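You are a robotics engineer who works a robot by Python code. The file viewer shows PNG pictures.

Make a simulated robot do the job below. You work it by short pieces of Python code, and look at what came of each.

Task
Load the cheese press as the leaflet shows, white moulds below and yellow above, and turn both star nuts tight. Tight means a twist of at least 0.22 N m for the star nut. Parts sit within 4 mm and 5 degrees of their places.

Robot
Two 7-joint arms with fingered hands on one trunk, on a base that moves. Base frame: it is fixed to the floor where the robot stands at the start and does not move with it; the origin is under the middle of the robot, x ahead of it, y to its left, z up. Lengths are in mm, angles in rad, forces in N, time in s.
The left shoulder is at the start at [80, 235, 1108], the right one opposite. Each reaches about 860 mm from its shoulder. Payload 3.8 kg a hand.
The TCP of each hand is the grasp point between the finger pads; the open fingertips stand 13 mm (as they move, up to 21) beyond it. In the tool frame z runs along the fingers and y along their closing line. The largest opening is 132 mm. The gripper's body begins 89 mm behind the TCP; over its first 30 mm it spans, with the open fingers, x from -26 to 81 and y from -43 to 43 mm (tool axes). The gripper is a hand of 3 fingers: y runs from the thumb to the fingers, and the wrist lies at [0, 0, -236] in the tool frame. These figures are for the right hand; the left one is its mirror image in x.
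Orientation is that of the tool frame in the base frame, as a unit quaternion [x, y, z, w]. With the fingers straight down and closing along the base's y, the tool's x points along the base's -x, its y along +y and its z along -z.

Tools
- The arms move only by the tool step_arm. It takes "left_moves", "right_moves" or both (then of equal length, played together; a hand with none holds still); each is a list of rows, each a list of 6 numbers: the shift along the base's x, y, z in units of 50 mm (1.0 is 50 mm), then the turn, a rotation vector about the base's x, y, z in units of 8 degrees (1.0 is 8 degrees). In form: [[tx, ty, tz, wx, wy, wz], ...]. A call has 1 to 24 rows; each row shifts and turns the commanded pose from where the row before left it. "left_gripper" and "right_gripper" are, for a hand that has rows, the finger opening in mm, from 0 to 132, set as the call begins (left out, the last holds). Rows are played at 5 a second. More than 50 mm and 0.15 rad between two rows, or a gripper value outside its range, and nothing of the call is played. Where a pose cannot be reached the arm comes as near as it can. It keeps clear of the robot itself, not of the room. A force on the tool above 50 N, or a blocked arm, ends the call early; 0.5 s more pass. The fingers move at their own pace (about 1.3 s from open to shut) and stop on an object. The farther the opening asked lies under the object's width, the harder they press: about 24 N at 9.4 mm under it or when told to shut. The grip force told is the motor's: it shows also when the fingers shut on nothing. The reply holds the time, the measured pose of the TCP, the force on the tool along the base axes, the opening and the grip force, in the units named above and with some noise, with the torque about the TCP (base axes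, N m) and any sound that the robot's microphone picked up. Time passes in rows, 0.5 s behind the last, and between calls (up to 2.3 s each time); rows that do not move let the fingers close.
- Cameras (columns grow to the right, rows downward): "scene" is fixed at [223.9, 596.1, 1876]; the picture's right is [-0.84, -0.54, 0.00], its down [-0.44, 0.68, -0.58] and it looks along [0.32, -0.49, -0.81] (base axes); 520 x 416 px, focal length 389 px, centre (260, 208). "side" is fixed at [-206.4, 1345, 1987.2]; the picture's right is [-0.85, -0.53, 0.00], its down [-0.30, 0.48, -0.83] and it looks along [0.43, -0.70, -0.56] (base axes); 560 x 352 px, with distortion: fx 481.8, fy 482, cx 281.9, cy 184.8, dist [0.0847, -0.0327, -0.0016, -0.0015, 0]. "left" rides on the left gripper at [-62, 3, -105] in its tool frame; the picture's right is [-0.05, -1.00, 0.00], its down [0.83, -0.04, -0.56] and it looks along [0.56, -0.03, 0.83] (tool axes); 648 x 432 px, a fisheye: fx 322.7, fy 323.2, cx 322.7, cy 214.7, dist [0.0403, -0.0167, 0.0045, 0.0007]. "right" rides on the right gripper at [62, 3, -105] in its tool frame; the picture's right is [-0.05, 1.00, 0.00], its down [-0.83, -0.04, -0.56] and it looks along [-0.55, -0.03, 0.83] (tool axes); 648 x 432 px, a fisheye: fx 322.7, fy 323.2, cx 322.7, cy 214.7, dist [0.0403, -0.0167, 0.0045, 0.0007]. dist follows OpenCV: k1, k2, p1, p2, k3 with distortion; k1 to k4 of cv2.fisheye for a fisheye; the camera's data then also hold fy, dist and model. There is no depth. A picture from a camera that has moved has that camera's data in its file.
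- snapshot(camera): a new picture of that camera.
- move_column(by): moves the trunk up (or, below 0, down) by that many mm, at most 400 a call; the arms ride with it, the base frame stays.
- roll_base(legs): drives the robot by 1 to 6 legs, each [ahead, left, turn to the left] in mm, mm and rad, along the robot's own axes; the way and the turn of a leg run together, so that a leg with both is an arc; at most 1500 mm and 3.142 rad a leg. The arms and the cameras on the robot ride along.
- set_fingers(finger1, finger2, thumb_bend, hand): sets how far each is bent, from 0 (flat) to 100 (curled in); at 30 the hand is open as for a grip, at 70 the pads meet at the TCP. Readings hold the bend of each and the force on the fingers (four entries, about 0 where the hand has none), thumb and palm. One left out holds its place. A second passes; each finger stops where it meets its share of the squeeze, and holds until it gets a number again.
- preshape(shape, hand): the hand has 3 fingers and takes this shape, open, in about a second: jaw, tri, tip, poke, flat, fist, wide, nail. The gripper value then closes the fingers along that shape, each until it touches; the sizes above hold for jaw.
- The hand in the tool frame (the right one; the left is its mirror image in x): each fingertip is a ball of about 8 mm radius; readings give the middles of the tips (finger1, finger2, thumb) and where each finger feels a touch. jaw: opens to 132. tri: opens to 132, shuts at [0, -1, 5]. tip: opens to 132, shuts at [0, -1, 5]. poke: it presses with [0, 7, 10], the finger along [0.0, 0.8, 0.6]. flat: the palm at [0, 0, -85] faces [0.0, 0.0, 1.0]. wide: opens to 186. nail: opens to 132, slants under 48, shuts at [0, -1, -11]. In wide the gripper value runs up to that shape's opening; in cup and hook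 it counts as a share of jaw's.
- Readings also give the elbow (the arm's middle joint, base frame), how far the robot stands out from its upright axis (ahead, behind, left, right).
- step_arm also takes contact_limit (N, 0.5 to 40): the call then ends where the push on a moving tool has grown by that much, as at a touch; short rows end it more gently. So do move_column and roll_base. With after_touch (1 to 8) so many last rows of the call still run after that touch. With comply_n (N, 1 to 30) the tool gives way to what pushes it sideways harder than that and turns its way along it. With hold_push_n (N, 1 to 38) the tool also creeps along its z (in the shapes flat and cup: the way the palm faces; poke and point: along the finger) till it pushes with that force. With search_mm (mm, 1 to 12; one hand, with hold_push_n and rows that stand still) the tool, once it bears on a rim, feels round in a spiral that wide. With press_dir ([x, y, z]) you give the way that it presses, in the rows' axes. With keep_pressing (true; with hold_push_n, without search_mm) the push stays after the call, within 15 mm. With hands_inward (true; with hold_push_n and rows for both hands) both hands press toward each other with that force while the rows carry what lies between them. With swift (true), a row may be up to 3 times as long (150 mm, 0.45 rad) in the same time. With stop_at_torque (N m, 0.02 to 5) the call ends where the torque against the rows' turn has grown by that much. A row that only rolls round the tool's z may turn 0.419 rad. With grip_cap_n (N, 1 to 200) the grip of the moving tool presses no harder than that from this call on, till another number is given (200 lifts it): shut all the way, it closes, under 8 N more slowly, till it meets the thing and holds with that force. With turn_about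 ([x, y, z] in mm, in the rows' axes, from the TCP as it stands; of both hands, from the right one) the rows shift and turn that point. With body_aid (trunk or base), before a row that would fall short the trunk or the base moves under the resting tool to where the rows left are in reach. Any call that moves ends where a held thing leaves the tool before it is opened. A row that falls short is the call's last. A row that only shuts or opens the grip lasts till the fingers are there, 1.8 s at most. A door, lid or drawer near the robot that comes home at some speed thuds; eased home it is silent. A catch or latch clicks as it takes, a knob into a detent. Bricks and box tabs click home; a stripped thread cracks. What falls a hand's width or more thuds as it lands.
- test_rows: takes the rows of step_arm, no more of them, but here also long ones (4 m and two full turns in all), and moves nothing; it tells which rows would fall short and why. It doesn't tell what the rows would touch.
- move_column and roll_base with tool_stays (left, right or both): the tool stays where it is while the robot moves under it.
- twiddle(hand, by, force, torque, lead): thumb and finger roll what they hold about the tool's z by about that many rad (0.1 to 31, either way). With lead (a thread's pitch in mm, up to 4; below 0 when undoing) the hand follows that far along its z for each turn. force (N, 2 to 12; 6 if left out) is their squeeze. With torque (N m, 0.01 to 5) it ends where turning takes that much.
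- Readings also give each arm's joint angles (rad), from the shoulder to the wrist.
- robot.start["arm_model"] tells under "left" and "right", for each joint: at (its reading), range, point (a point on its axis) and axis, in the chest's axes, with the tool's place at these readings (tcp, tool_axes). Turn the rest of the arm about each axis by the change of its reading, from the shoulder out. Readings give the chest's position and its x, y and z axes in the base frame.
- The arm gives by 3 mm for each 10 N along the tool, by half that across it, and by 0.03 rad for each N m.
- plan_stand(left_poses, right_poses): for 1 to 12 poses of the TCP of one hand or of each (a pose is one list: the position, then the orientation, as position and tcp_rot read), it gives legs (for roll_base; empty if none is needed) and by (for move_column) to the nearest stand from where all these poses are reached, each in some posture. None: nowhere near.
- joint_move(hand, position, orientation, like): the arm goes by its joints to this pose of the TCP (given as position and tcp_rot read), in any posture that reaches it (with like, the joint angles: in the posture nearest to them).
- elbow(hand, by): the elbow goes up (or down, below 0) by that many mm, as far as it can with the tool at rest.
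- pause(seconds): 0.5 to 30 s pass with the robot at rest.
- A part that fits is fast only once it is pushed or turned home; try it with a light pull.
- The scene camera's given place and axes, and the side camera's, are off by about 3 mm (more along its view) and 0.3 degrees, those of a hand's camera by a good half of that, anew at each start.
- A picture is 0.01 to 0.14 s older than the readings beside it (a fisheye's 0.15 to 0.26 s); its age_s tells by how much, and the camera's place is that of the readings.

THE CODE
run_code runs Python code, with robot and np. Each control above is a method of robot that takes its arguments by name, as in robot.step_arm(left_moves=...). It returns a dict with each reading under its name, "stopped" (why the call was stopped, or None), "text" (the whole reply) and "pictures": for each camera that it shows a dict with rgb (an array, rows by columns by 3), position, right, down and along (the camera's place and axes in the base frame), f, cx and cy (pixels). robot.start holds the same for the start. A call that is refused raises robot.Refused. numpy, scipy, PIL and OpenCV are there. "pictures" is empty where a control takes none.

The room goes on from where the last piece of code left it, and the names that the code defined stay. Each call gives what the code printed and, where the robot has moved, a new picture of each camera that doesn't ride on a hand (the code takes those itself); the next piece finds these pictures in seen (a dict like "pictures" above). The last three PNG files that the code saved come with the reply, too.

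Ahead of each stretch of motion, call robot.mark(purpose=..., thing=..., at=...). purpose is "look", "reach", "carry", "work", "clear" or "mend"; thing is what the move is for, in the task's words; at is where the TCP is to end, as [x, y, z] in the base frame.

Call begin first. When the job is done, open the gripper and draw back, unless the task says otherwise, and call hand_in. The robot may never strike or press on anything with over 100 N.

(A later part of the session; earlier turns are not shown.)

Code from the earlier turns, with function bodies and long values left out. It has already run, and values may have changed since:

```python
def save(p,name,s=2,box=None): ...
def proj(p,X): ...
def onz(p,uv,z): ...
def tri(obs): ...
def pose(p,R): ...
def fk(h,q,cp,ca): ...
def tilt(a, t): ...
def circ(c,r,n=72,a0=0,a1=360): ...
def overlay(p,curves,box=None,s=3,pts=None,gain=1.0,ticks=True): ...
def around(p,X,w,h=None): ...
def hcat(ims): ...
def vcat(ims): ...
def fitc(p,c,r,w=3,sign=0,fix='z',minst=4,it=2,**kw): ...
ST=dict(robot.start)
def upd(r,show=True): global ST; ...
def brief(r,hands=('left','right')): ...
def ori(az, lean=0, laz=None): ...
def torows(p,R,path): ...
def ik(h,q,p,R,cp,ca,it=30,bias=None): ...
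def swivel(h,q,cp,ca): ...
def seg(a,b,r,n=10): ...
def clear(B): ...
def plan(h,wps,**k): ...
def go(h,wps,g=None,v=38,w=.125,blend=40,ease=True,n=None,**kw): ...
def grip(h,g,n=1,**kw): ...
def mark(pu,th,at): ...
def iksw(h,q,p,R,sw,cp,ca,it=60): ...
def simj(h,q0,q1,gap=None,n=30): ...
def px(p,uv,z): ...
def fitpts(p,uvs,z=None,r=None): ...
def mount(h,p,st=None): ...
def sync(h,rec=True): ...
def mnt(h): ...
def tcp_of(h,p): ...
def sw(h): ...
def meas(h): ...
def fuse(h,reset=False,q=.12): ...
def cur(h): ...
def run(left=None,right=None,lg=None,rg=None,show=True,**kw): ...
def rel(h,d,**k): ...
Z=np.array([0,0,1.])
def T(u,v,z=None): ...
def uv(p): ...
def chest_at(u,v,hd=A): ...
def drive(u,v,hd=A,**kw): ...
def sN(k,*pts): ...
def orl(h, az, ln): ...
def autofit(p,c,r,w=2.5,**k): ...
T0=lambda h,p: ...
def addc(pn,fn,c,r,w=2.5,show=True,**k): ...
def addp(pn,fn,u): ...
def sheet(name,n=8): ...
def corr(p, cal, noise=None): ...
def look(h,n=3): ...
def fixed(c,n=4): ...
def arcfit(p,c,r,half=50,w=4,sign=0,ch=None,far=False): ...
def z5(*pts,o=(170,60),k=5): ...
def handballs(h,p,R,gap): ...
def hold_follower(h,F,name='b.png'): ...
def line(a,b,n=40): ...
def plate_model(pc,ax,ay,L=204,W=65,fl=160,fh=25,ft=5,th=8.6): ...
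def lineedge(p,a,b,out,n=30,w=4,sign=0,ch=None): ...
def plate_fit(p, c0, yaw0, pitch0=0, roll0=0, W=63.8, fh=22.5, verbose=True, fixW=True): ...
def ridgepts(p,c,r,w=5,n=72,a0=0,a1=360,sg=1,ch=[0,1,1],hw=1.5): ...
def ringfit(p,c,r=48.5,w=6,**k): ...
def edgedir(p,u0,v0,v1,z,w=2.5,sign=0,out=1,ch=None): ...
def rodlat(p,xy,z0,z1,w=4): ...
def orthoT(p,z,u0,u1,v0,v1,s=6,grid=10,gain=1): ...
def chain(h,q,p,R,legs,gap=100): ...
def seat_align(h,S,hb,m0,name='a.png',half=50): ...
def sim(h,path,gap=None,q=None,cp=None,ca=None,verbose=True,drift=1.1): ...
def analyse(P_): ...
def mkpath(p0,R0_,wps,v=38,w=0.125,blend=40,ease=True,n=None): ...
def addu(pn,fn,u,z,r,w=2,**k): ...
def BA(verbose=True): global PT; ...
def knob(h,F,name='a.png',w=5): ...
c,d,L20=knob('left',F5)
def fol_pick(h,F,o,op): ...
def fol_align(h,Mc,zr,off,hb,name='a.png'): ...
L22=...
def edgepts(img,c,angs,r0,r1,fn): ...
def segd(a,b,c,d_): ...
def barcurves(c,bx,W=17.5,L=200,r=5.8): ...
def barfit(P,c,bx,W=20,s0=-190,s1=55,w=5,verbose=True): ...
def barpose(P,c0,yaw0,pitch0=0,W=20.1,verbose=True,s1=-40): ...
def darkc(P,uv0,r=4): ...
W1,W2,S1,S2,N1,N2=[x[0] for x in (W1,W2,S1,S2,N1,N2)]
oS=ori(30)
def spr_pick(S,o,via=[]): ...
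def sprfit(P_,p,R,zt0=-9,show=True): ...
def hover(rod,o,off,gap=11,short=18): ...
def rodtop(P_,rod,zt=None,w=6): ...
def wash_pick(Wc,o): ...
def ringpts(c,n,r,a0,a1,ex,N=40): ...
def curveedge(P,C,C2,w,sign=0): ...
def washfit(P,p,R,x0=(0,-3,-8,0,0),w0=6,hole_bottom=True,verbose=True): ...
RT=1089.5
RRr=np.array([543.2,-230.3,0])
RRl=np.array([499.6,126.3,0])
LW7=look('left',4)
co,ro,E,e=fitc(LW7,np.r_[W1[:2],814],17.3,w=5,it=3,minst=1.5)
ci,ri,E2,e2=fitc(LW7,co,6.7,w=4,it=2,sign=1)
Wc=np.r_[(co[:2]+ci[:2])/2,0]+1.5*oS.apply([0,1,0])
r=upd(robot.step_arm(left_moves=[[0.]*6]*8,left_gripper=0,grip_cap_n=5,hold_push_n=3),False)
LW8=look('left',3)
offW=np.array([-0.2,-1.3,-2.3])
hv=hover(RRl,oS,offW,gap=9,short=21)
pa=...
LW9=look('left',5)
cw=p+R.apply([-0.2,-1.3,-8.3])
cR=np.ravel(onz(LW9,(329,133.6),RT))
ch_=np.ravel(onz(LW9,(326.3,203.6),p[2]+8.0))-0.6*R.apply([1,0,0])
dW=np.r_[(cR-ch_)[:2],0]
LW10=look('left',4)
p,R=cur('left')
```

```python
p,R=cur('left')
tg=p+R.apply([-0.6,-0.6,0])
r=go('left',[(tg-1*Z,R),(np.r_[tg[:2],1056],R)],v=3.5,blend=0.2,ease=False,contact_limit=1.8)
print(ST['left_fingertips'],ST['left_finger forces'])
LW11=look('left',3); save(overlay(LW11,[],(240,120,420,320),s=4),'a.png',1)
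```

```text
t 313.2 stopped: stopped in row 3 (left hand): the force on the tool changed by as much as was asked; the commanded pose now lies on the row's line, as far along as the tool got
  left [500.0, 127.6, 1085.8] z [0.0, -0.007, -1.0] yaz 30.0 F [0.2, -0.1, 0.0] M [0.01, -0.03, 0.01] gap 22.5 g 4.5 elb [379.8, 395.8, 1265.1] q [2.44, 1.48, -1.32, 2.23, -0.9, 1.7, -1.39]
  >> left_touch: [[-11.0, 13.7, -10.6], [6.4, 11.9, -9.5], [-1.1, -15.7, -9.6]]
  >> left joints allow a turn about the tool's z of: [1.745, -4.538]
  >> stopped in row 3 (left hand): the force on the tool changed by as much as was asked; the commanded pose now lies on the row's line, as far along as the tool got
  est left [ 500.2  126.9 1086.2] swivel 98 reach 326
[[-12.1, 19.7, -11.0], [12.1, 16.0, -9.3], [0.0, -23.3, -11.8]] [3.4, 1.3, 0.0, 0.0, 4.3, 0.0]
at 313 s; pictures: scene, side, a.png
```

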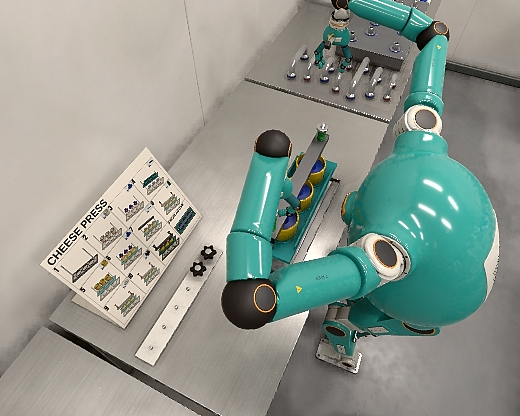

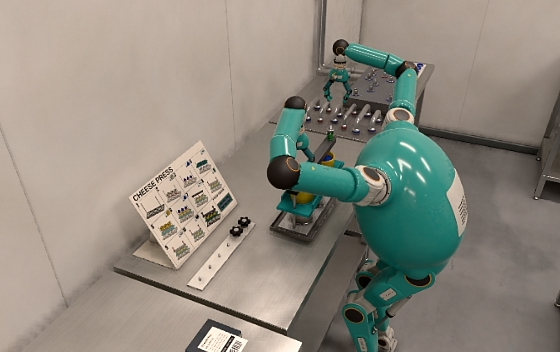

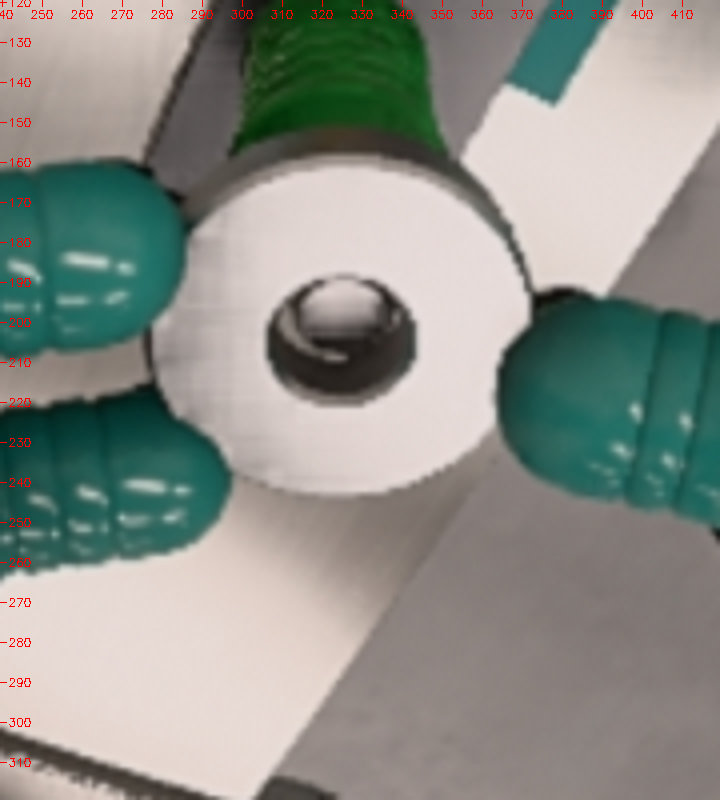

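```python
LW11=look('left',6); p,R=cur('left')
save(hcat([overlay(LW11,[],(295,175,360,235),s=12,gain=1.5),overlay(LW11,[],(265,140,385,260),s=6)]),'a.png',1)
print(R.inv().apply(np.ravel(onz(LW11,(325.7,195.5),RT))-p), R.inv().apply(np.ravel(onz(LW11,(325.0,204.5),p[2]+8.5))-p))
```

```text
[-1.3 -1.1 -3.2] [-0.7 -0.8 -8.5]
at 313 s; pictures: a.png
```

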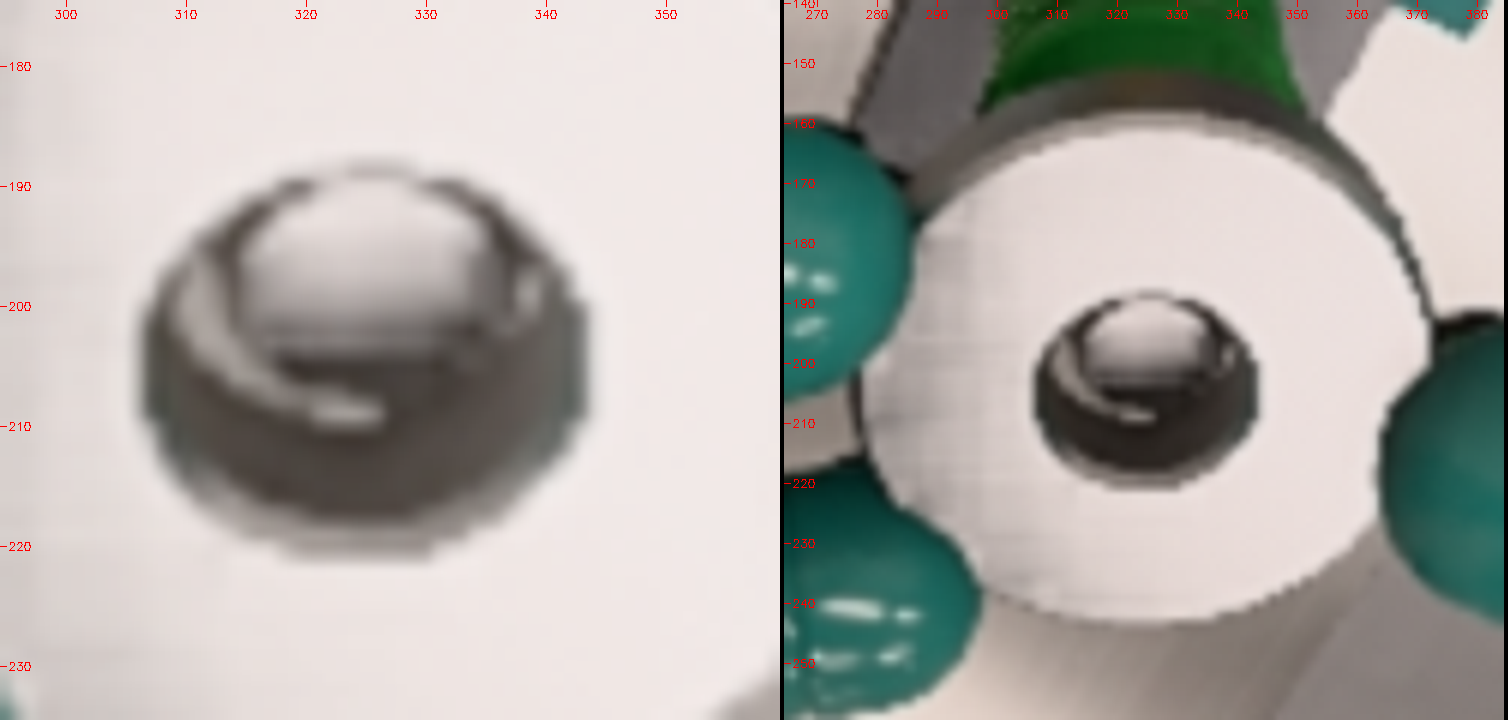

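```python
p,R=cur('left')
tg=p+R.apply([0.2,-0.3,0])
r=go('left',[(tg-0.5*Z,R),(np.r_[tg[:2],1056],R)],v=3.5,blend=0.2,ease=False,contact_limit=2.4)
print(ST['left_fingertips'],ST['left_finger forces'])
LW11=look('left',3); save(overlay(LW11,[],(240,120,420,320),s=4),'a.png',1)
```

```text
t 314.2 stopped: stopped in row 2 (left hand): the force on the tool changed by as much as was asked; the commanded pose now lies on the row's line, as far along as the tool got
  left [500.1, 127.4, 1085.3] z [0.0, -0.007, -1.0] yaz 30.0 F [-0.4, 0.2, -0.2] M [-0.02, -0.01, 0.02] gap 22.4 g 5.2 elb [380.4, 396.2, 1263.1] q [2.44, 1.48, -1.31, 2.23, -0.9, 1.7, -1.39]
  >> left_touch: [[-10.3, 13.5, -10.6], [7.0, 11.6, -9.1], [-0.8, -16.3, -11.2]]
  >> left joints allow a turn about the tool's z of: [1.745, -4.538]
  >> stopped in row 2 (left hand): the force on the tool changed by as much as was asked; the commanded pose now lies on the row's line, as far along as the tool got
  est left [ 500.3  126.7 1085.7] swivel 98 reach 326
[[-12.1, 19.7, -11.0], [12.5, 16.0, -10.5], [0.0, -23.3, -11.8]] [3.8, 1.4, 0.0, 0.0, 4.8, 0.0]
at 314 s; pictures: scene, side, a.png
```

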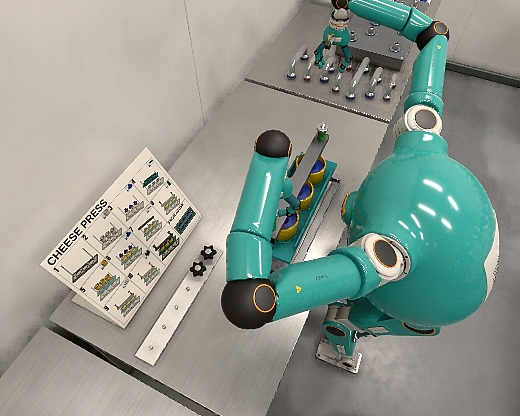

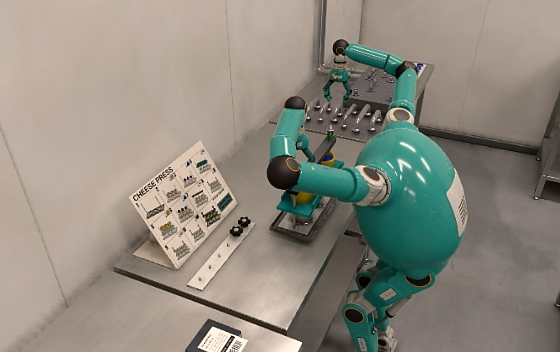

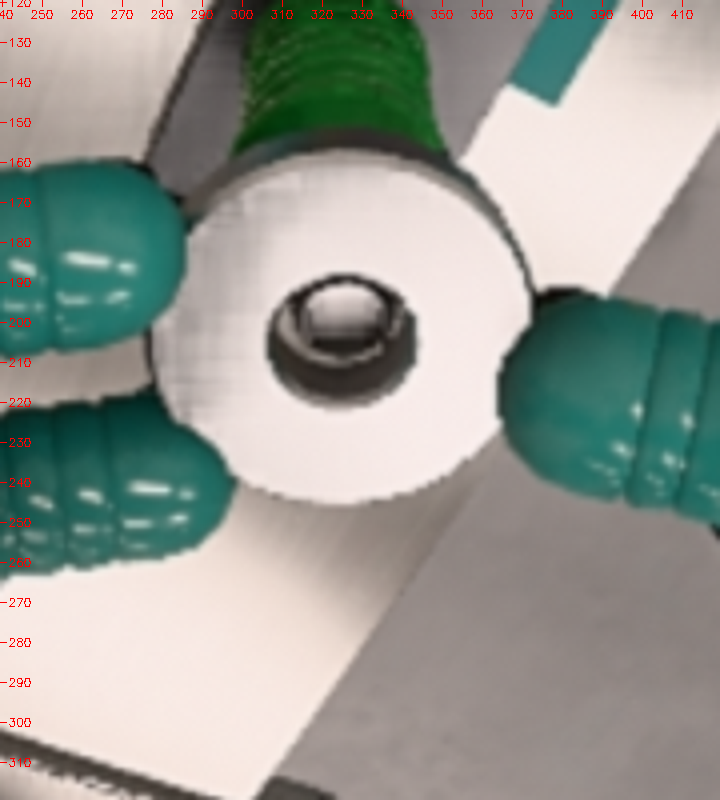

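```python
p,R=cur('left')
tg=p+R.apply([1.3,0,0])
r=go('left',[(tg+0.5*Z,R)],v=3,n=2,ease=False,show=False)
LW12=look('left',3); i1=overlay(LW12,[],(265,140,385,260),s=6)
p,R=cur('left')
r=go('left',[(np.r_[p[:2],1056],R)],v=3,ease=False,contact_limit=2.2)
print(ST['left_fingertips'],ST['left_finger forces'])
LW13=look('left',3); save(hcat([i1,overlay(LW13,[],(265,140,385,260),s=6)]),'a.png',1)
```

```text
t 317.4 stopped: stopped in row 10 (left hand): the force on the tool changed by as much as was asked; the commanded pose now lies on the row's line, as far along as the tool got
  left [499.4, 129.7, 1060.8] z [0.0, -0.007, -1.0] yaz 30.0 F [0.4, -0.1, 1.0] M [-0.02, -0.03, -0.01] gap 22.6 g 4.2 elb [379.5, 400.5, 1256.2] q [2.38, 1.49, -1.32, 2.29, -0.94, 1.65, -1.38]
  >> left_touch: [[-11.2, 14.3, -12.0], [7.9, 10.5, -10.2], [-0.8, -15.9, -10.9]]
  >> left joints allow a turn about the tool's z of: [1.745, -4.538]
  >> stopped in row 10 (left hand): the force on the tool changed by as much as was asked; the commanded pose now lies on the row's line, as far along as the tool got
  est left [ 499.1  129.  1060.8] swivel 99 reach 310
[[-12.1, 19.7, -11.0], [12.5, 16.0, -10.5], [0.0, -23.3, -11.8]] [3.6, 1.2, 0.0, 0.1, 4.6, 0.0]
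at 317 s; pictures: scene, side, a.png
```

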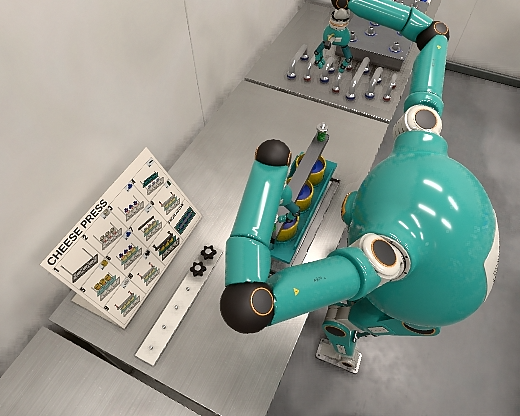

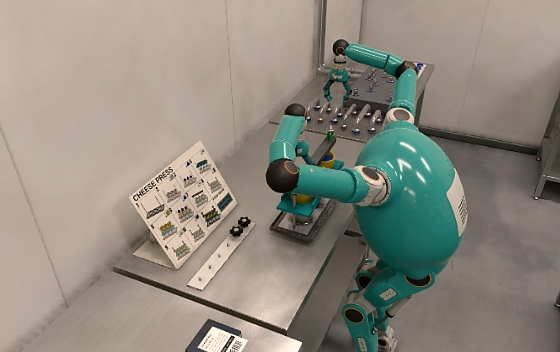

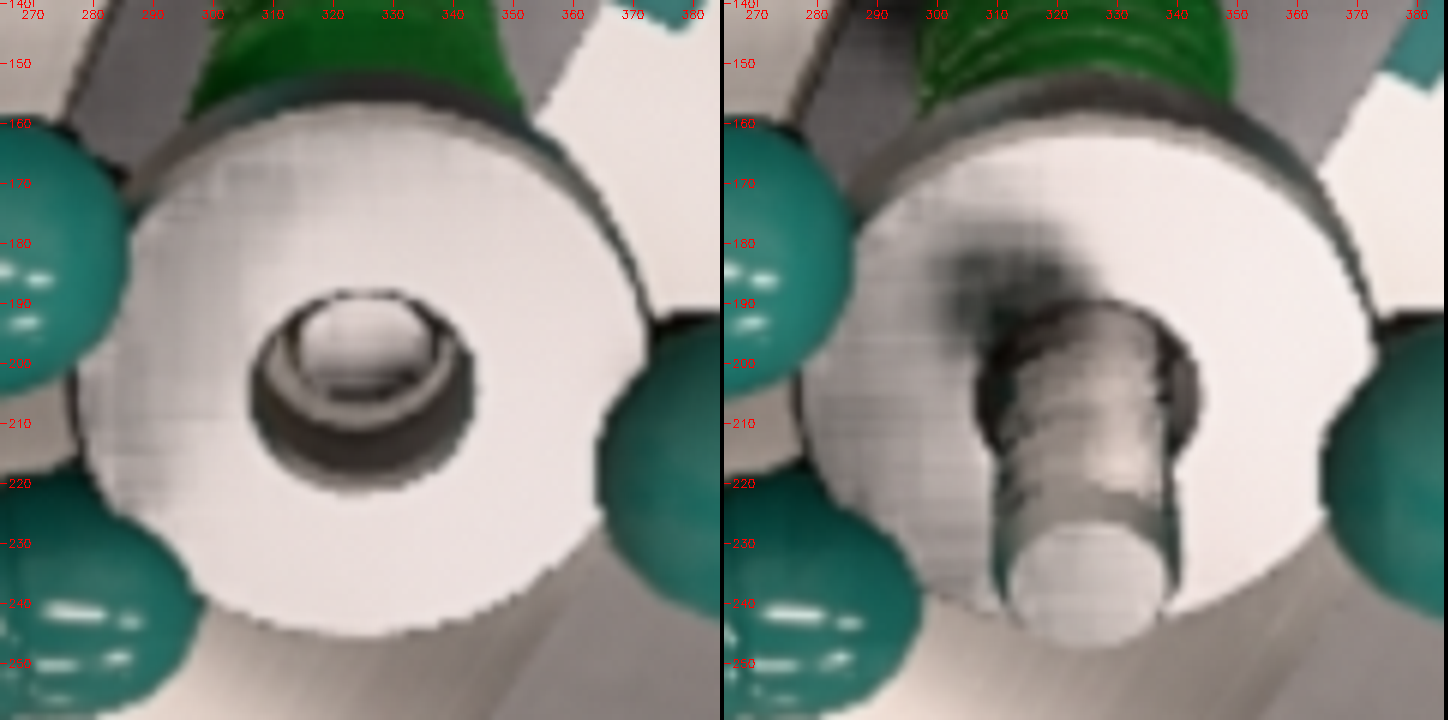

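```python
p,R=cur('left')
mark('clear','washer on left rod',np.r_[p[:2],1115])
grip('left',45,n=2); fuse('left')
obs=[]
for P_ in (LW7,LW8):
    c,r,E,e=fitc(P_,np.r_[N2[:2],838],9.5,w=8,it=3,sign=-1); print(c,r,e,P_['position']); obs.append((P_,proj(P_,c)[0]))
print(tri(obs+[(L20,(403,358.3)),(L22,(309,347))]))
im=orthoT(LW8,838,660,735,140,215,s=10,gain=1.8)
LW14=look('left',3)
save(hcat([im,overlay(LW14,[],(240,120,420,290),s=4)]),'a.png',1)
```

```text
t 318.8 stopped: None
  left [499.5, 129.7, 1060.8] z [0.0, -0.007, -1.0] yaz 30.0 F [0.7, -0.5, 0.1] M [-0.02, 0.01, -0.01] gap 46.9 g 0.2 elb [379.5, 400.5, 1256.2] q [2.38, 1.49, -1.32, 2.29, -0.94, 1.65, -1.38]
  >> left_mean force: [-0.12, -0.18, 0.3]
  >> right_mean force: [0.29, -0.01, 0.1]
  >> left joints allow a turn about the tool's z of: [1.745, -4.538]
[668.6 260.1 838. ] 9.089031449132383 0.030166119234827704 [693.7 271.2 935.3]
[668.3 260.  838. ] 9.192484449580176 0.03480413924684633 [694.8 272.  948.7]
(array([668.5, 260. , 837.2]), [array([-0.2, -0.3]), array([-1. , -0.4]), array([ 0.1, -0. ]), array([0.3, 0.1])])
at 319 s; pictures: scene, side, a.png
```

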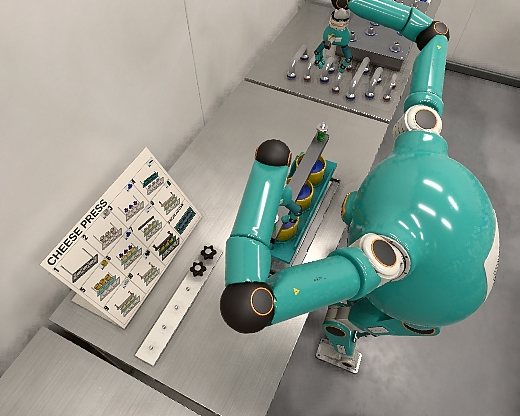

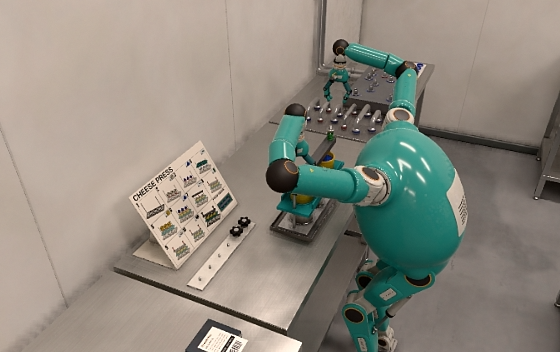

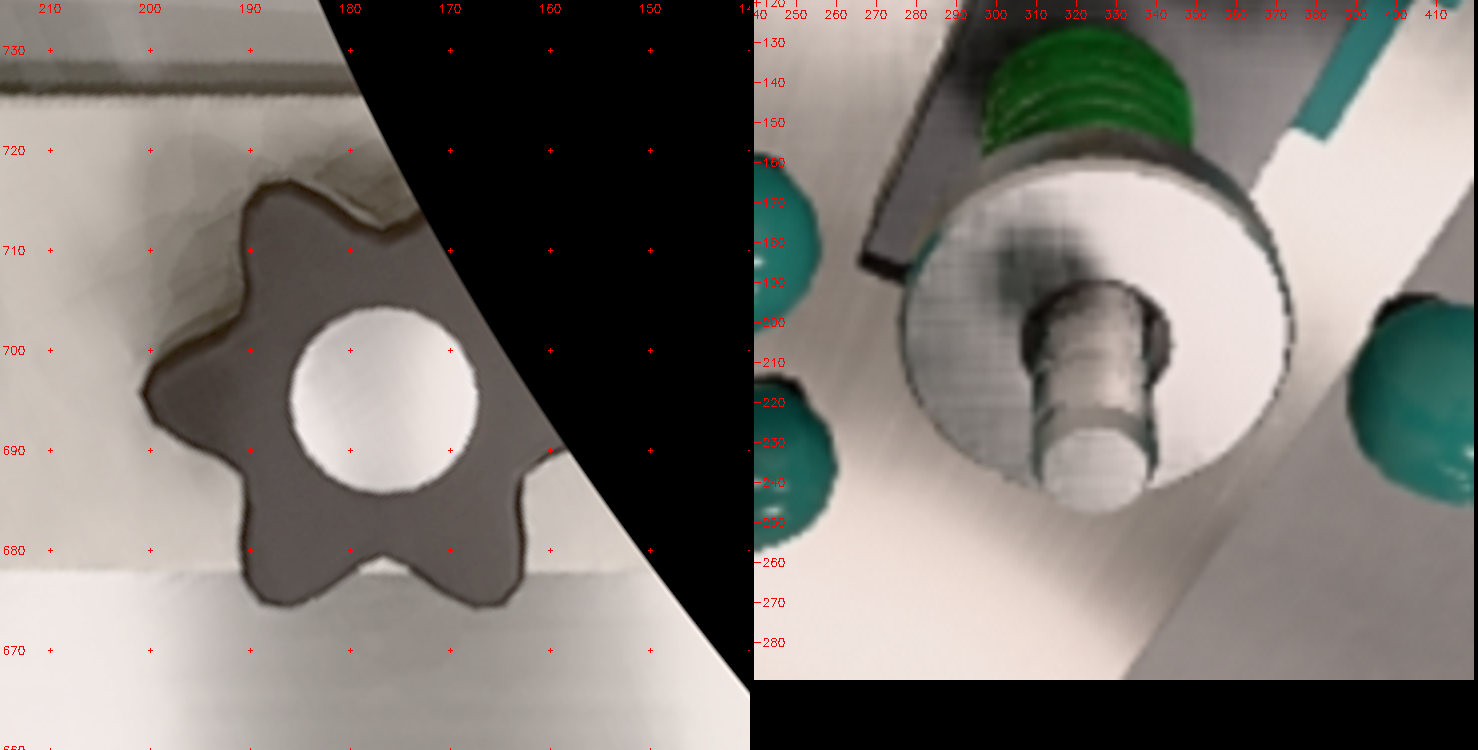

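```python
N2=np.array([668.5,260.0,837.5]); N1=np.array([676.3,198.8,837.5])
p,R=cur('left')
oN=ori(157)
mark('reach','star nut',np.r_[N2[:2],836])
pa=plan('left',[(p+60*Z,R),(T(600,130,1090),None),(N2*[1,1,0]+np.array([-10,-5,950]),None),(N2*[1,1,0]+885*Z,oN)],v=40,w=0.145,blend=30,ease='soft'); print(len(pa))
print(np.round([np.r_[a[0]-p,np.degrees(np.arctan2(*a[1].apply([0,1,0])[1::-1]))] for a in pa],0))
sim('left',pa,gap=46)
```

```text
21
[[   0.    0.   21.   30.]
 [   3.    3.   51.   30.]
 [  15.   13.   54.   38.]
 [  30.   27.   48.   46.]
 [  46.   41.   43.   53.]
 [  61.   55.   37.   61.]
 [  76.   69.   30.   69.]
 [  88.   78.   16.   77.]
 [  98.   85.   -2.   85.]
 [ 108.   92.  -20.   93.]
 [ 118.   98.  -37.  101.]
 [ 128.  105.  -55.  108.]
 [ 138.  112.  -73.  116.]
 [ 148.  119.  -91.  124.]
 [ 157.  125. -109.  132.]
 [ 162.  127. -130.  140.]
 [ 166.  129. -151.  148.]
 [ 168.  130. -166.  153.]
 [ 169.  131. -173.  156.]
 [ 169.  131. -175.  157.]
 [ 169.  131. -176.  157.]]
left rows 21 err 0.0 hand {'rodL': 5, 'rodR': 299, 'leaf': 91} arm {'rodL': 165, 'rodR': 389, 'leaf': 209} elbow [ 416.  409. 1181.] swivel 107 reach 323-439 q [1.98, 1.41, -1.61, 1.77, -1.37, 1.35, 0.23]
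at 319 s; pictures: none, as the robot has not moved
```

```python
pa=plan('left',[(p+72*Z,R),(T(610,135,1120),None),(N2*[1,1,0]+np.array([-10,-5,950]),None),(N2*[1,1,0]+885*Z,oN)],v=40,w=0.145,blend=30,ease='soft'); print(len(pa))
sim('left',pa[:2],gap=46); sim('left',pa,gap=46)
for k in range(2,9):
    print(k,np.round(pa[k][0]-p))
qq=sim('left',pa[:2],gap=46,verbose=False); sim('left',pa[2:],gap=46,q=qq)
```

```text
21
left rows 2 err 0.0 hand {'rodL': 16, 'rodR': 299, 'leaf': 343} arm {'rodL': 185, 'rodR': 389, 'leaf': 467} elbow [ 378.  392. 1272.] swivel 96 reach 323-347 q [2.48, 1.46, -1.28, 2.15, -0.85, 1.78, -1.41]
left rows 21 err 0.0 hand {'rodL': 16, 'rodR': 299, 'leaf': 91} arm {'rodL': 165, 'rodR': 389, 'leaf': 209} elbow [ 416.  409. 1181.] swivel 107 reach 323-439 q [1.99, 1.41, -1.61, 1.77, -1.37, 1.35, 0.23]
2 [12. 11. 70.]
3 [30. 26. 68.]
4 [47. 42. 65.]
5 [65. 58. 63.]
6 [82. 73. 59.]
7 [95. 83. 46.]
8 [104.  89.  25.]
left rows 19 err 0.0 hand {'rodL': 23, 'rodR': 331, 'leaf': 91} arm {'rodL': 165, 'rodR': 425, 'leaf': 209} elbow [ 416.  409. 1181.] swivel 107 reach 364-439 q [1.99, 1.41, -1.61, 1.77, -1.37, 1.35, 0.23]
at 319 s; pictures: none, as the robot has not moved
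```

```python
run(left=pa)
r=upd(robot.preshape(shape='jaw',hand='left'),False); fuse('left')
LN1=look('left',4)
def star(c,az0,R1=24.2,R0=16.2,n=144):
    a=np.linspace(0,2*np.pi,n,endpoint=False); rr=R0+(R1-R0)*(0.5+0.5*np.cos(6*a))**0.9
    return np.stack([c[0]+rr*np.cos(a+np.radians(az0)),c[1]+rr*np.sin(a+np.radians(az0)),np.full(n,c[2])],1)
c,r_,E,e=fitc(LN1,N2,9.2,w=8,it=3,sign=-1); print(c,r_,e)
save(overlay(LN1,[circ(c,r_),star(c-1*Z,37),star(c-14*Z,37)],(180,40,480,280),s=4,gain=1.8),'a.png',1)
```

```text
t 323.3 stopped: None
  left [667.1, 260.0, 883.9] z [-0.005, -0.003, -1.0] yaz 157.2 F [0.1, 0.5, 1.0] M [-0.02, 0.04, 0.0] gap 46.9 g 0.1 elb [419.6, 404.2, 1188.2] q [2.04, 1.4, -1.71, 1.77, -1.34, 1.3, 0.22]
  >> left joints allow a turn about the tool's z of: [3.142, -2.793]
  est left [668.2 260.  884.6] swivel 110 reach 440
[668.4 258.8 837.5] 9.156774573280302 0.05857000847919647
at 324 s; pictures: scene, side, a.png
```

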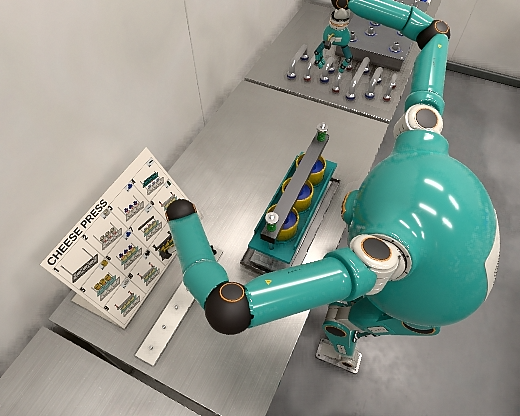

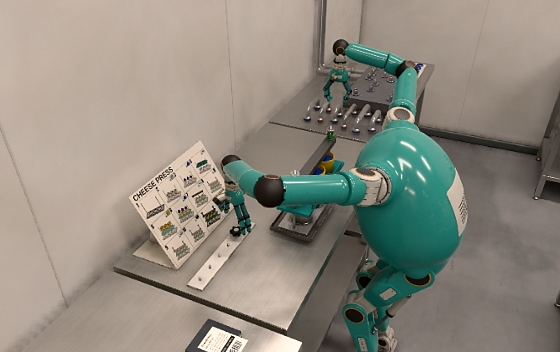

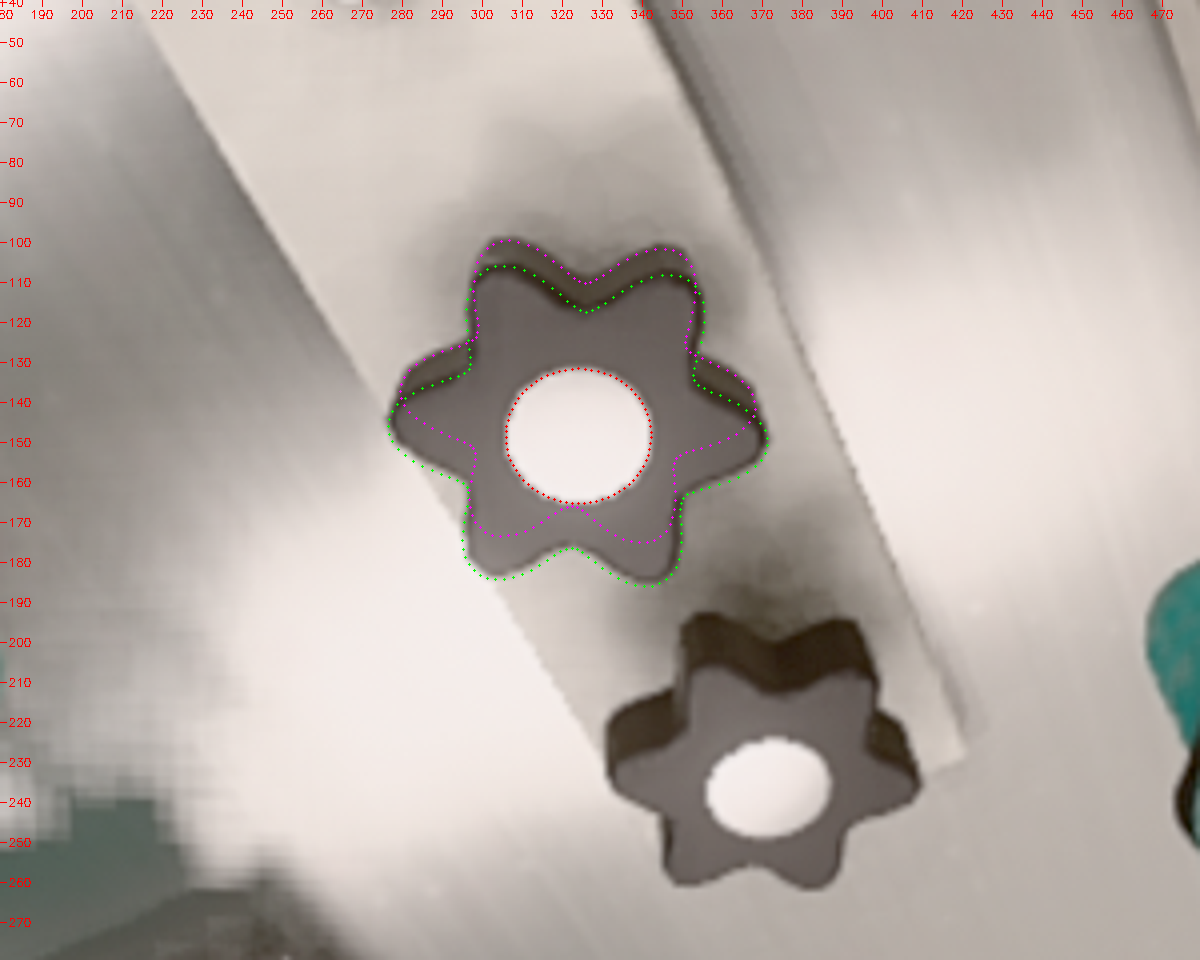

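```python
N2=np.array([668.8,259.3,837.5])
c1_,r_,E,e=fitc(LN1,N1,9.2,w=8,it=3,sign=-1); print('N1',c1_,r_)
N1=c1_+(N2-c)*[1,1,0]
go('left',[(np.r_[N2[:2],835.5],oN)],g=60,v=9,ease='soft',show=True)
grip('left',0,n=4,grip_cap_n=12); fuse('left'); print(ST['left_fingertips'],ST['left_finger forces'])
LN2=look('left',4); p,R=cur('left')
cN,r_,E,e=fitc(LN2,N2,9.2,w=10,it=3,sign=-1); print(cN,r_,R.inv().apply(cN-p),R.inv().apply(LN2['position']-p))
save(overlay(LN2,[circ(cN,r_),star(cN-1*Z,37),star(cN-14*Z,37),circ(cN-29.5*Z,10)],(200,90,440,290),s=4,gain=1.8),'a.png',1)
```

```text
N1 [676.2 196.5 837.5] 9.20110953255875
t 326.4 stopped: None
  left [668.5, 257.9, 834.0] z [0.002, 0.001, -1.0] yaz 157.2 F [0.5, -0.5, -0.7] M [0.0, -0.02, 0.01] gap 59.7 g 0.1 elb [429.2, 403.2, 1176.1] q [1.95, 1.36, -1.73, 1.77, -1.41, 1.21, 0.25]
  >> left joints allow a turn about the tool's z of: [3.142, -2.793]
  est left [668.7 258.7 835.2] swivel 112 reach 440
t 328.2 stopped: None
  left [668.9, 257.9, 835.1] z [0.002, 0.001, -1.0] yaz 157.2 F [0.3, -0.3, 1.0] M [-0.01, 0.02, 0.0] gap 39.6 g 8.0 elb [429.2, 403.2, 1176.1] q [1.95, 1.36, -1.73, 1.76, -1.42, 1.2, 0.25]
  >> left_mean force: [-0.04, 0.03, 0.02]
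  >> left_touch: [[-11.3, 21.7, 7.0], [10.7, 21.3, 6.6], [-2.9, -23.4, 4.8]]
  >> right_mean force: [0.07, -0.13, 0.0]
  >> left joints allow a turn about the tool's z of: [3.142, -2.793]
[[-12.2, 26.5, 4.8], [11.8, 26.5, 4.6], [-0.3, -27.8, 3.6]] [4.6, 3.6, 0.0, 0.0, 7.5, 0.1]
[667.2 258.8 837.5] 9.253032936887413 [ 0.2  1.3 -2.4] [ -60.7    3.1 -105. ]
at 328 s; pictures: scene, side, a.png
```

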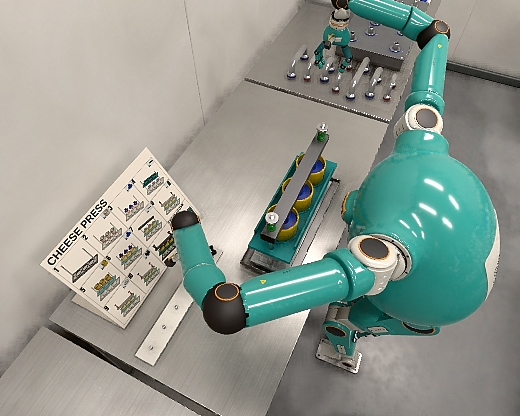

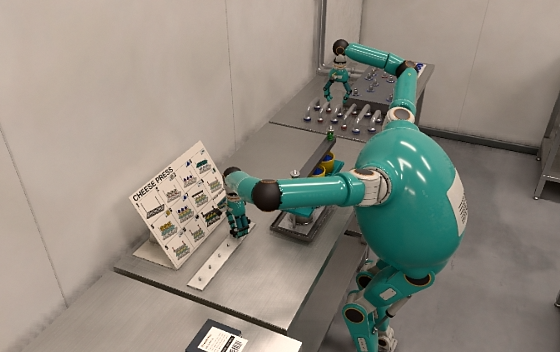

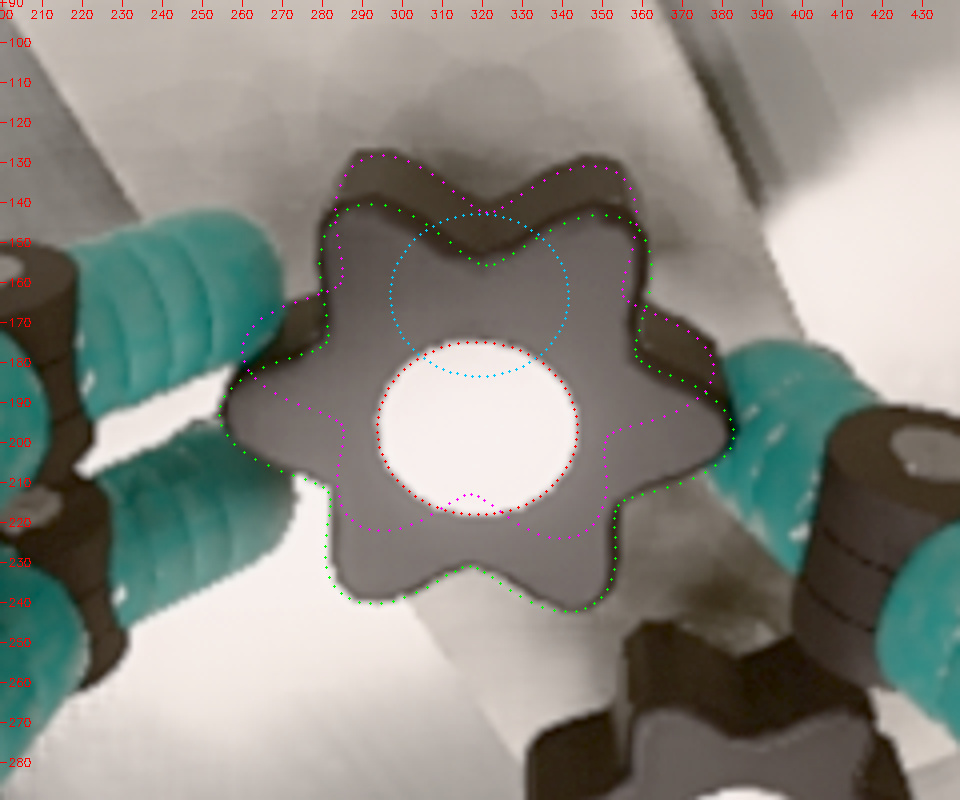

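```python
p,R=cur('left')
offN=np.array([0.2,1.3,27.2]); oN2=ori(250)
mark('carry','star nut onto right rod',RRr+1114*Z)
hv=hover(RRr,oN2,offN,gap=9,short=16)
pa=plan('left',[(p+50*Z,R),(T(670,80,1010),None),(T(625,-130,1135),None),(hv+np.array([25,22,12]),None),(hv,oN2)],v=42,w=.14,blend=30,ease='soft'); print(len(pa))
print(np.round([np.r_[a[0]-p,np.degrees(np.arctan2(*a[1].apply([0,1,0])[1::-1]))] for a in pa[:4]],0))
qq=sim('left',pa,gap=42)
```

```text
20
[[  0.   0.  22. 157.]
 [ -1.  -8.  58. 159.]
 [ -4. -31.  90. 165.]
 [ -8. -55. 121. 171.]]
left rows 20 err 0.0 hand {'rodL': 77, 'rodR': 27, 'leaf': 78} arm {'rodL': 137, 'rodR': 228, 'leaf': 195} elbow [ 488.   53. 1317.] swivel 119 reach 427-547 q [2.67, 0.29, -1.38, 1.21, -0.91, 1.66, 2.63]
at 328 s; pictures: none, as the robot has not moved
```

```python
run(left=pa); print(ST['left_fingertips'],ST['left_finger forces'])
LN3=look('left',5); p,R=cur('left')
cN,r_,E,e=fitc(LN3,p+R.apply([0.2,1.3,-2.4]),9.2,w=8,it=3,sign=-1); print(cN,r_,R.inv().apply(cN-p),R.inv().apply(LN3['position']-p))
save(overlay(LN3,[circ(cN,r_),star(cN-1*Z,250),star(cN-14*Z,250),circ(RRr+RT*Z,4),circ(RRr+1069*Z,17.5)],(220,50,420,260),s=5,gain=1.5),'a.png',1)
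```

```text
t 332.6 stopped: None
  left [558.4, -235.0, 1125.7] z [0.006, -0.003, -1.0] yaz -110.0 F [0.1, -0.4, 0.1] M [-0.01, -0.04, 0.0] gap 39.3 g 8.2 elb [460.3, 49.8, 1343.8] q [2.82, 0.31, -1.6, 1.21, -0.72, 1.56, 2.53]
  >> left_touch: [[-12.5, 21.6, 6.9], [10.2, 20.4, 6.9], [-3.1, -22.6, 4.4]]
  >> left joints allow a turn about the tool's z of: [5.76, -0.524]
  est left [ 558.5 -234.7 1125.7] swivel 134 reach 544
[[-12.2, 26.5, 4.8], [11.8, 25.8, 4.8], [-0.3, -27.8, 3.6]] [3.3, 3.1, 0.0, 0.0, 6.2, 0.1]
[ 558.  -235.7 1128.1] 9.220494862940246 [-0.1  1.1 -2.4] [ -60.7    3.1 -105. ]
at 333 s; pictures: scene, side, a.png
```

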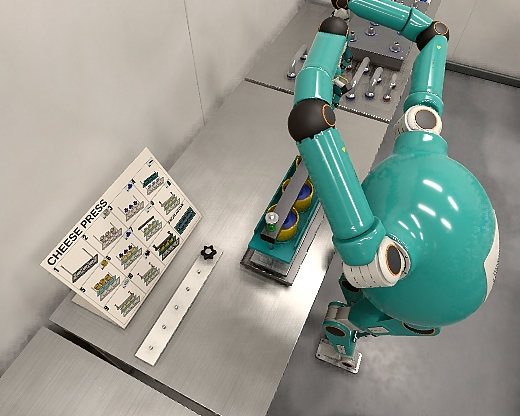

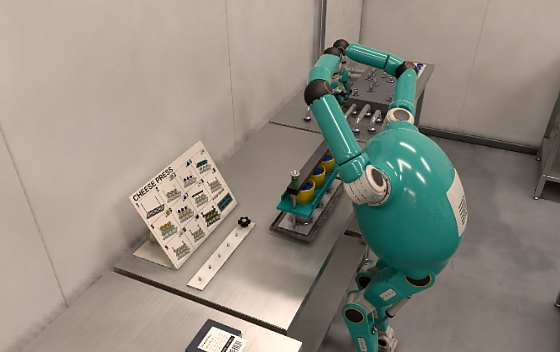

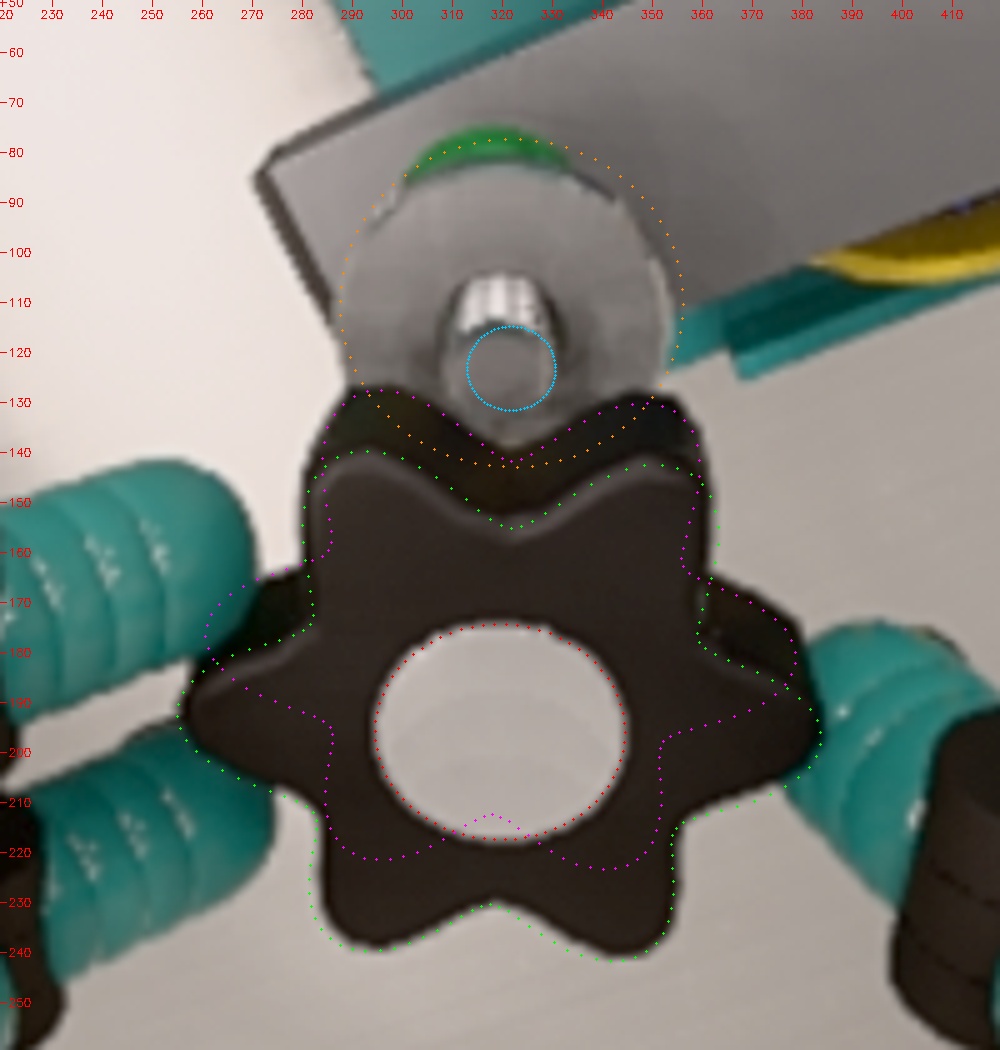

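```python
cR=np.ravel(onz(LN3,(320.3,123.5),RT)); dN=np.r_[(cR-cN)[:2],0]; print(cR,R.inv().apply(dN))
go('left',[(p+dN-4*Z,R)],v=9,ease='soft',show=True)
LN4=look('left',4); p,R=cur('left')
i1=overlay(LN4,[circ(np.r_[cR[:2],1069],17.5),circ(np.r_[cR[:2],1023],12.5)],(260,80,380,170),s=7,gain=1.3)
r=go('left',[(np.r_[p[:2],1104],R)],v=2.5,ease=False,contact_limit=2.5)
LN5=look('left',4); p,R=cur('left')
cN,r_,E,e=fitc(LN5,p+R.apply([0.2,1.3,-2.4]),9.2,w=8,it=3,sign=-1); print(cN,r_,R.inv().apply(cN-p))
save(hcat([i1,overlay(LN5,[circ(cN,r_),star(cN-1*Z,250),circ(np.r_[cR[:2],1069],17.5)],(240,80,400,260),s=4,gain=1.5)]),'a.png',1)
```

```text
[ 543.1 -231.  1089.5] [-15.6   0.7  -0. ]
t 333.9 stopped: None
  left [544.0, -229.5, 1122.2] z [0.006, -0.003, -1.0] yaz -110.0 F [0.5, -0.1, -0.2] M [0.02, -0.04, 0.02] gap 39.3 g 8.7 elb [459.7, 58.8, 1348.7] q [2.83, 0.35, -1.59, 1.3, -0.71, 1.52, 2.57]
  >> left_touch: [[-11.7, 22.3, 6.4], [9.6, 21.0, 7.7], [-2.7, -23.2, 4.0]]
  >> left joints allow a turn about the tool's z of: [5.76, -0.524]
  est left [ 543.7 -229.8 1121.9] swivel 134 reach 530
t 335.6 stopped: stopped in row 6 (left hand): the force on the tool changed by as much as was asked; the commanded pose now lies on the row's line, as far along as the tool got
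  left [544.5, -229.2, 1113.3] z [0.006, -0.003, -1.0] yaz -110.0 F [0.3, -1.2, 0.6] M [0.02, 0.01, 0.0] gap 39.4 g 9.8 elb [458.9, 59.2, 1350.2] q [2.83, 0.35, -1.59, 1.32, -0.72, 1.5, 2.58]
  >> left_touch: [[-12.4, 22.5, 6.9], [10.1, 20.5, 7.5], [-3.2, -22.4, 3.6]]
  >> left joints allow a turn about the tool's z of: [5.76, -0.524]
  >> stopped in row 6 (left hand): the force on the tool changed by as much as was asked; the commanded pose now lies on the row's line, as far along as the tool got
  est left [ 544.3 -228.9 1113.9] swivel 134 reach 526
[ 543.8 -229.6 1116.3] 9.300898127742158 [-0.2  0.8 -2.4]
at 336 s; pictures: scene, side, a.png
```

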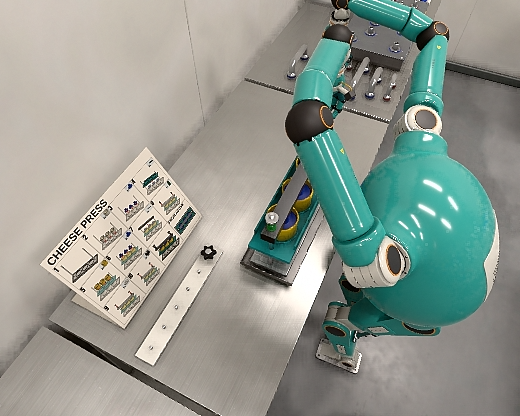

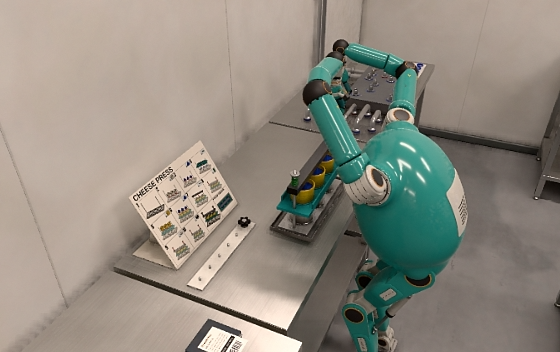

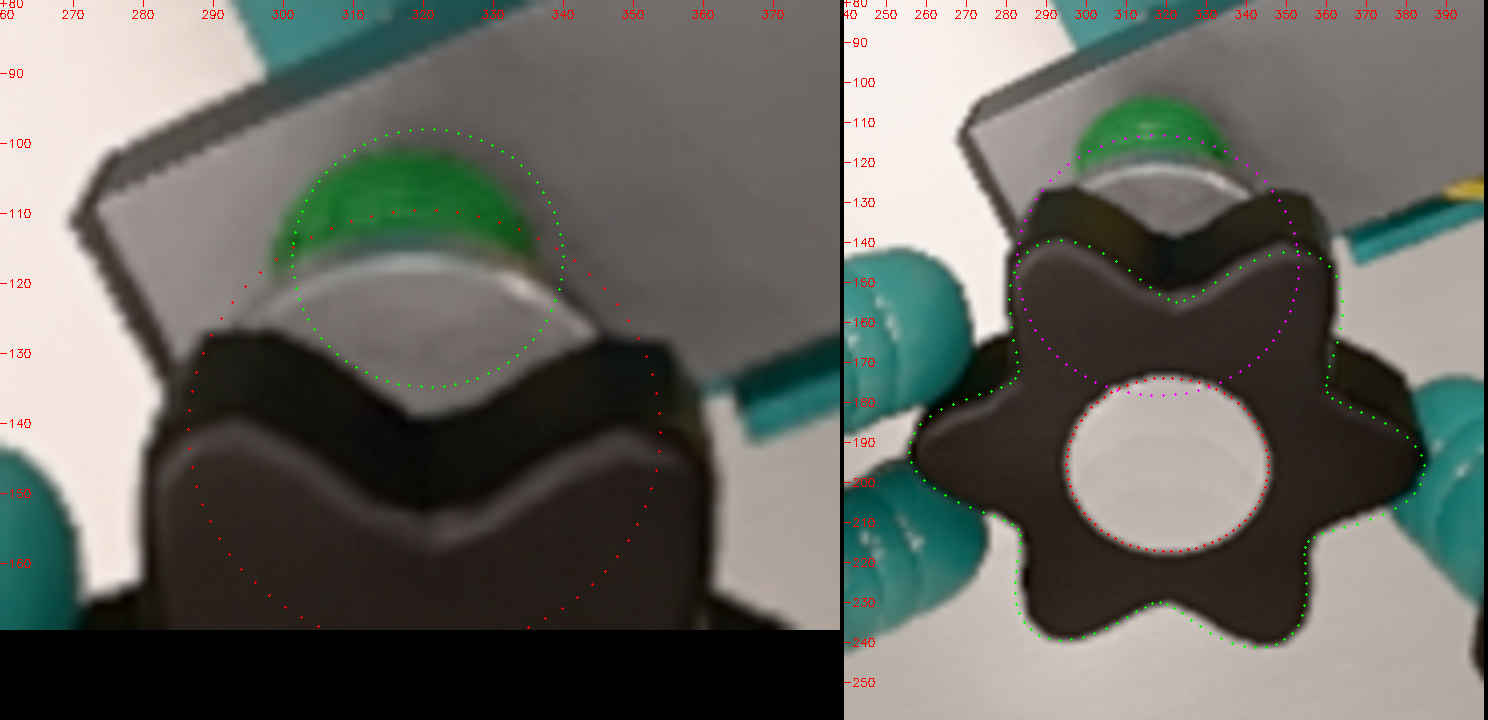

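```python
mark('work','start star nut on right rod',RRr+1112*Z)
p,R=cur('left')
rows=[[-0.3/50,-0.6/50,0,0,0,0]]*2+[[0.]*6]*4
r=upd(robot.step_arm(left_moves=rows,hold_push_n=3),False); brief(r,['left']); fuse('left',True)
LN6=look('left',6); p,R=cur('left')
cN,r_,E,e=fitc(LN6,p+R.apply([0.2,1.3,-2.4]),9.2,w=8,it=3,sign=-1); print(cN,r_,R.inv().apply(cN-p),R.inv().apply(LN6['position']-p))
save(overlay(LN6,[circ(cN,r_),star(cN-1*Z,250),star(cN-14*Z,250)],(240,80,400,260),s=5,gain=1.5),'a.png',1)
```

```text
t 336.9 stopped: None
  left [542.8, -230.4, 1112.7] z [0.006, -0.003, -1.0] yaz -110.1 F [-0.2, -0.4, 3.3] M [0.01, -0.01, -0.03] gap 38.5 g 12.2 elb [462.0, 59.5, 1350.1] q [2.83, 0.34, -1.59, 1.32, -0.71, 1.5, 2.58]
  >> left_mean force: [-0.14, 0.5, 2.76]
  >> left_touch: [[-11.4, 21.8, 7.1], [10.1, 20.3, 7.2], [-3.1, -22.1, 3.8]]
  >> right_mean force: [0.2, -0.11, 0.17]
  >> left joints allow a turn about the tool's z of: [5.76, -0.524]
[ 541.9 -231.4 1115.9] 9.36477451951426 [-0.5  1.2 -2.4] [ -60.7    3.1 -105. ]
at 337 s; pictures: scene, side, a.png
```

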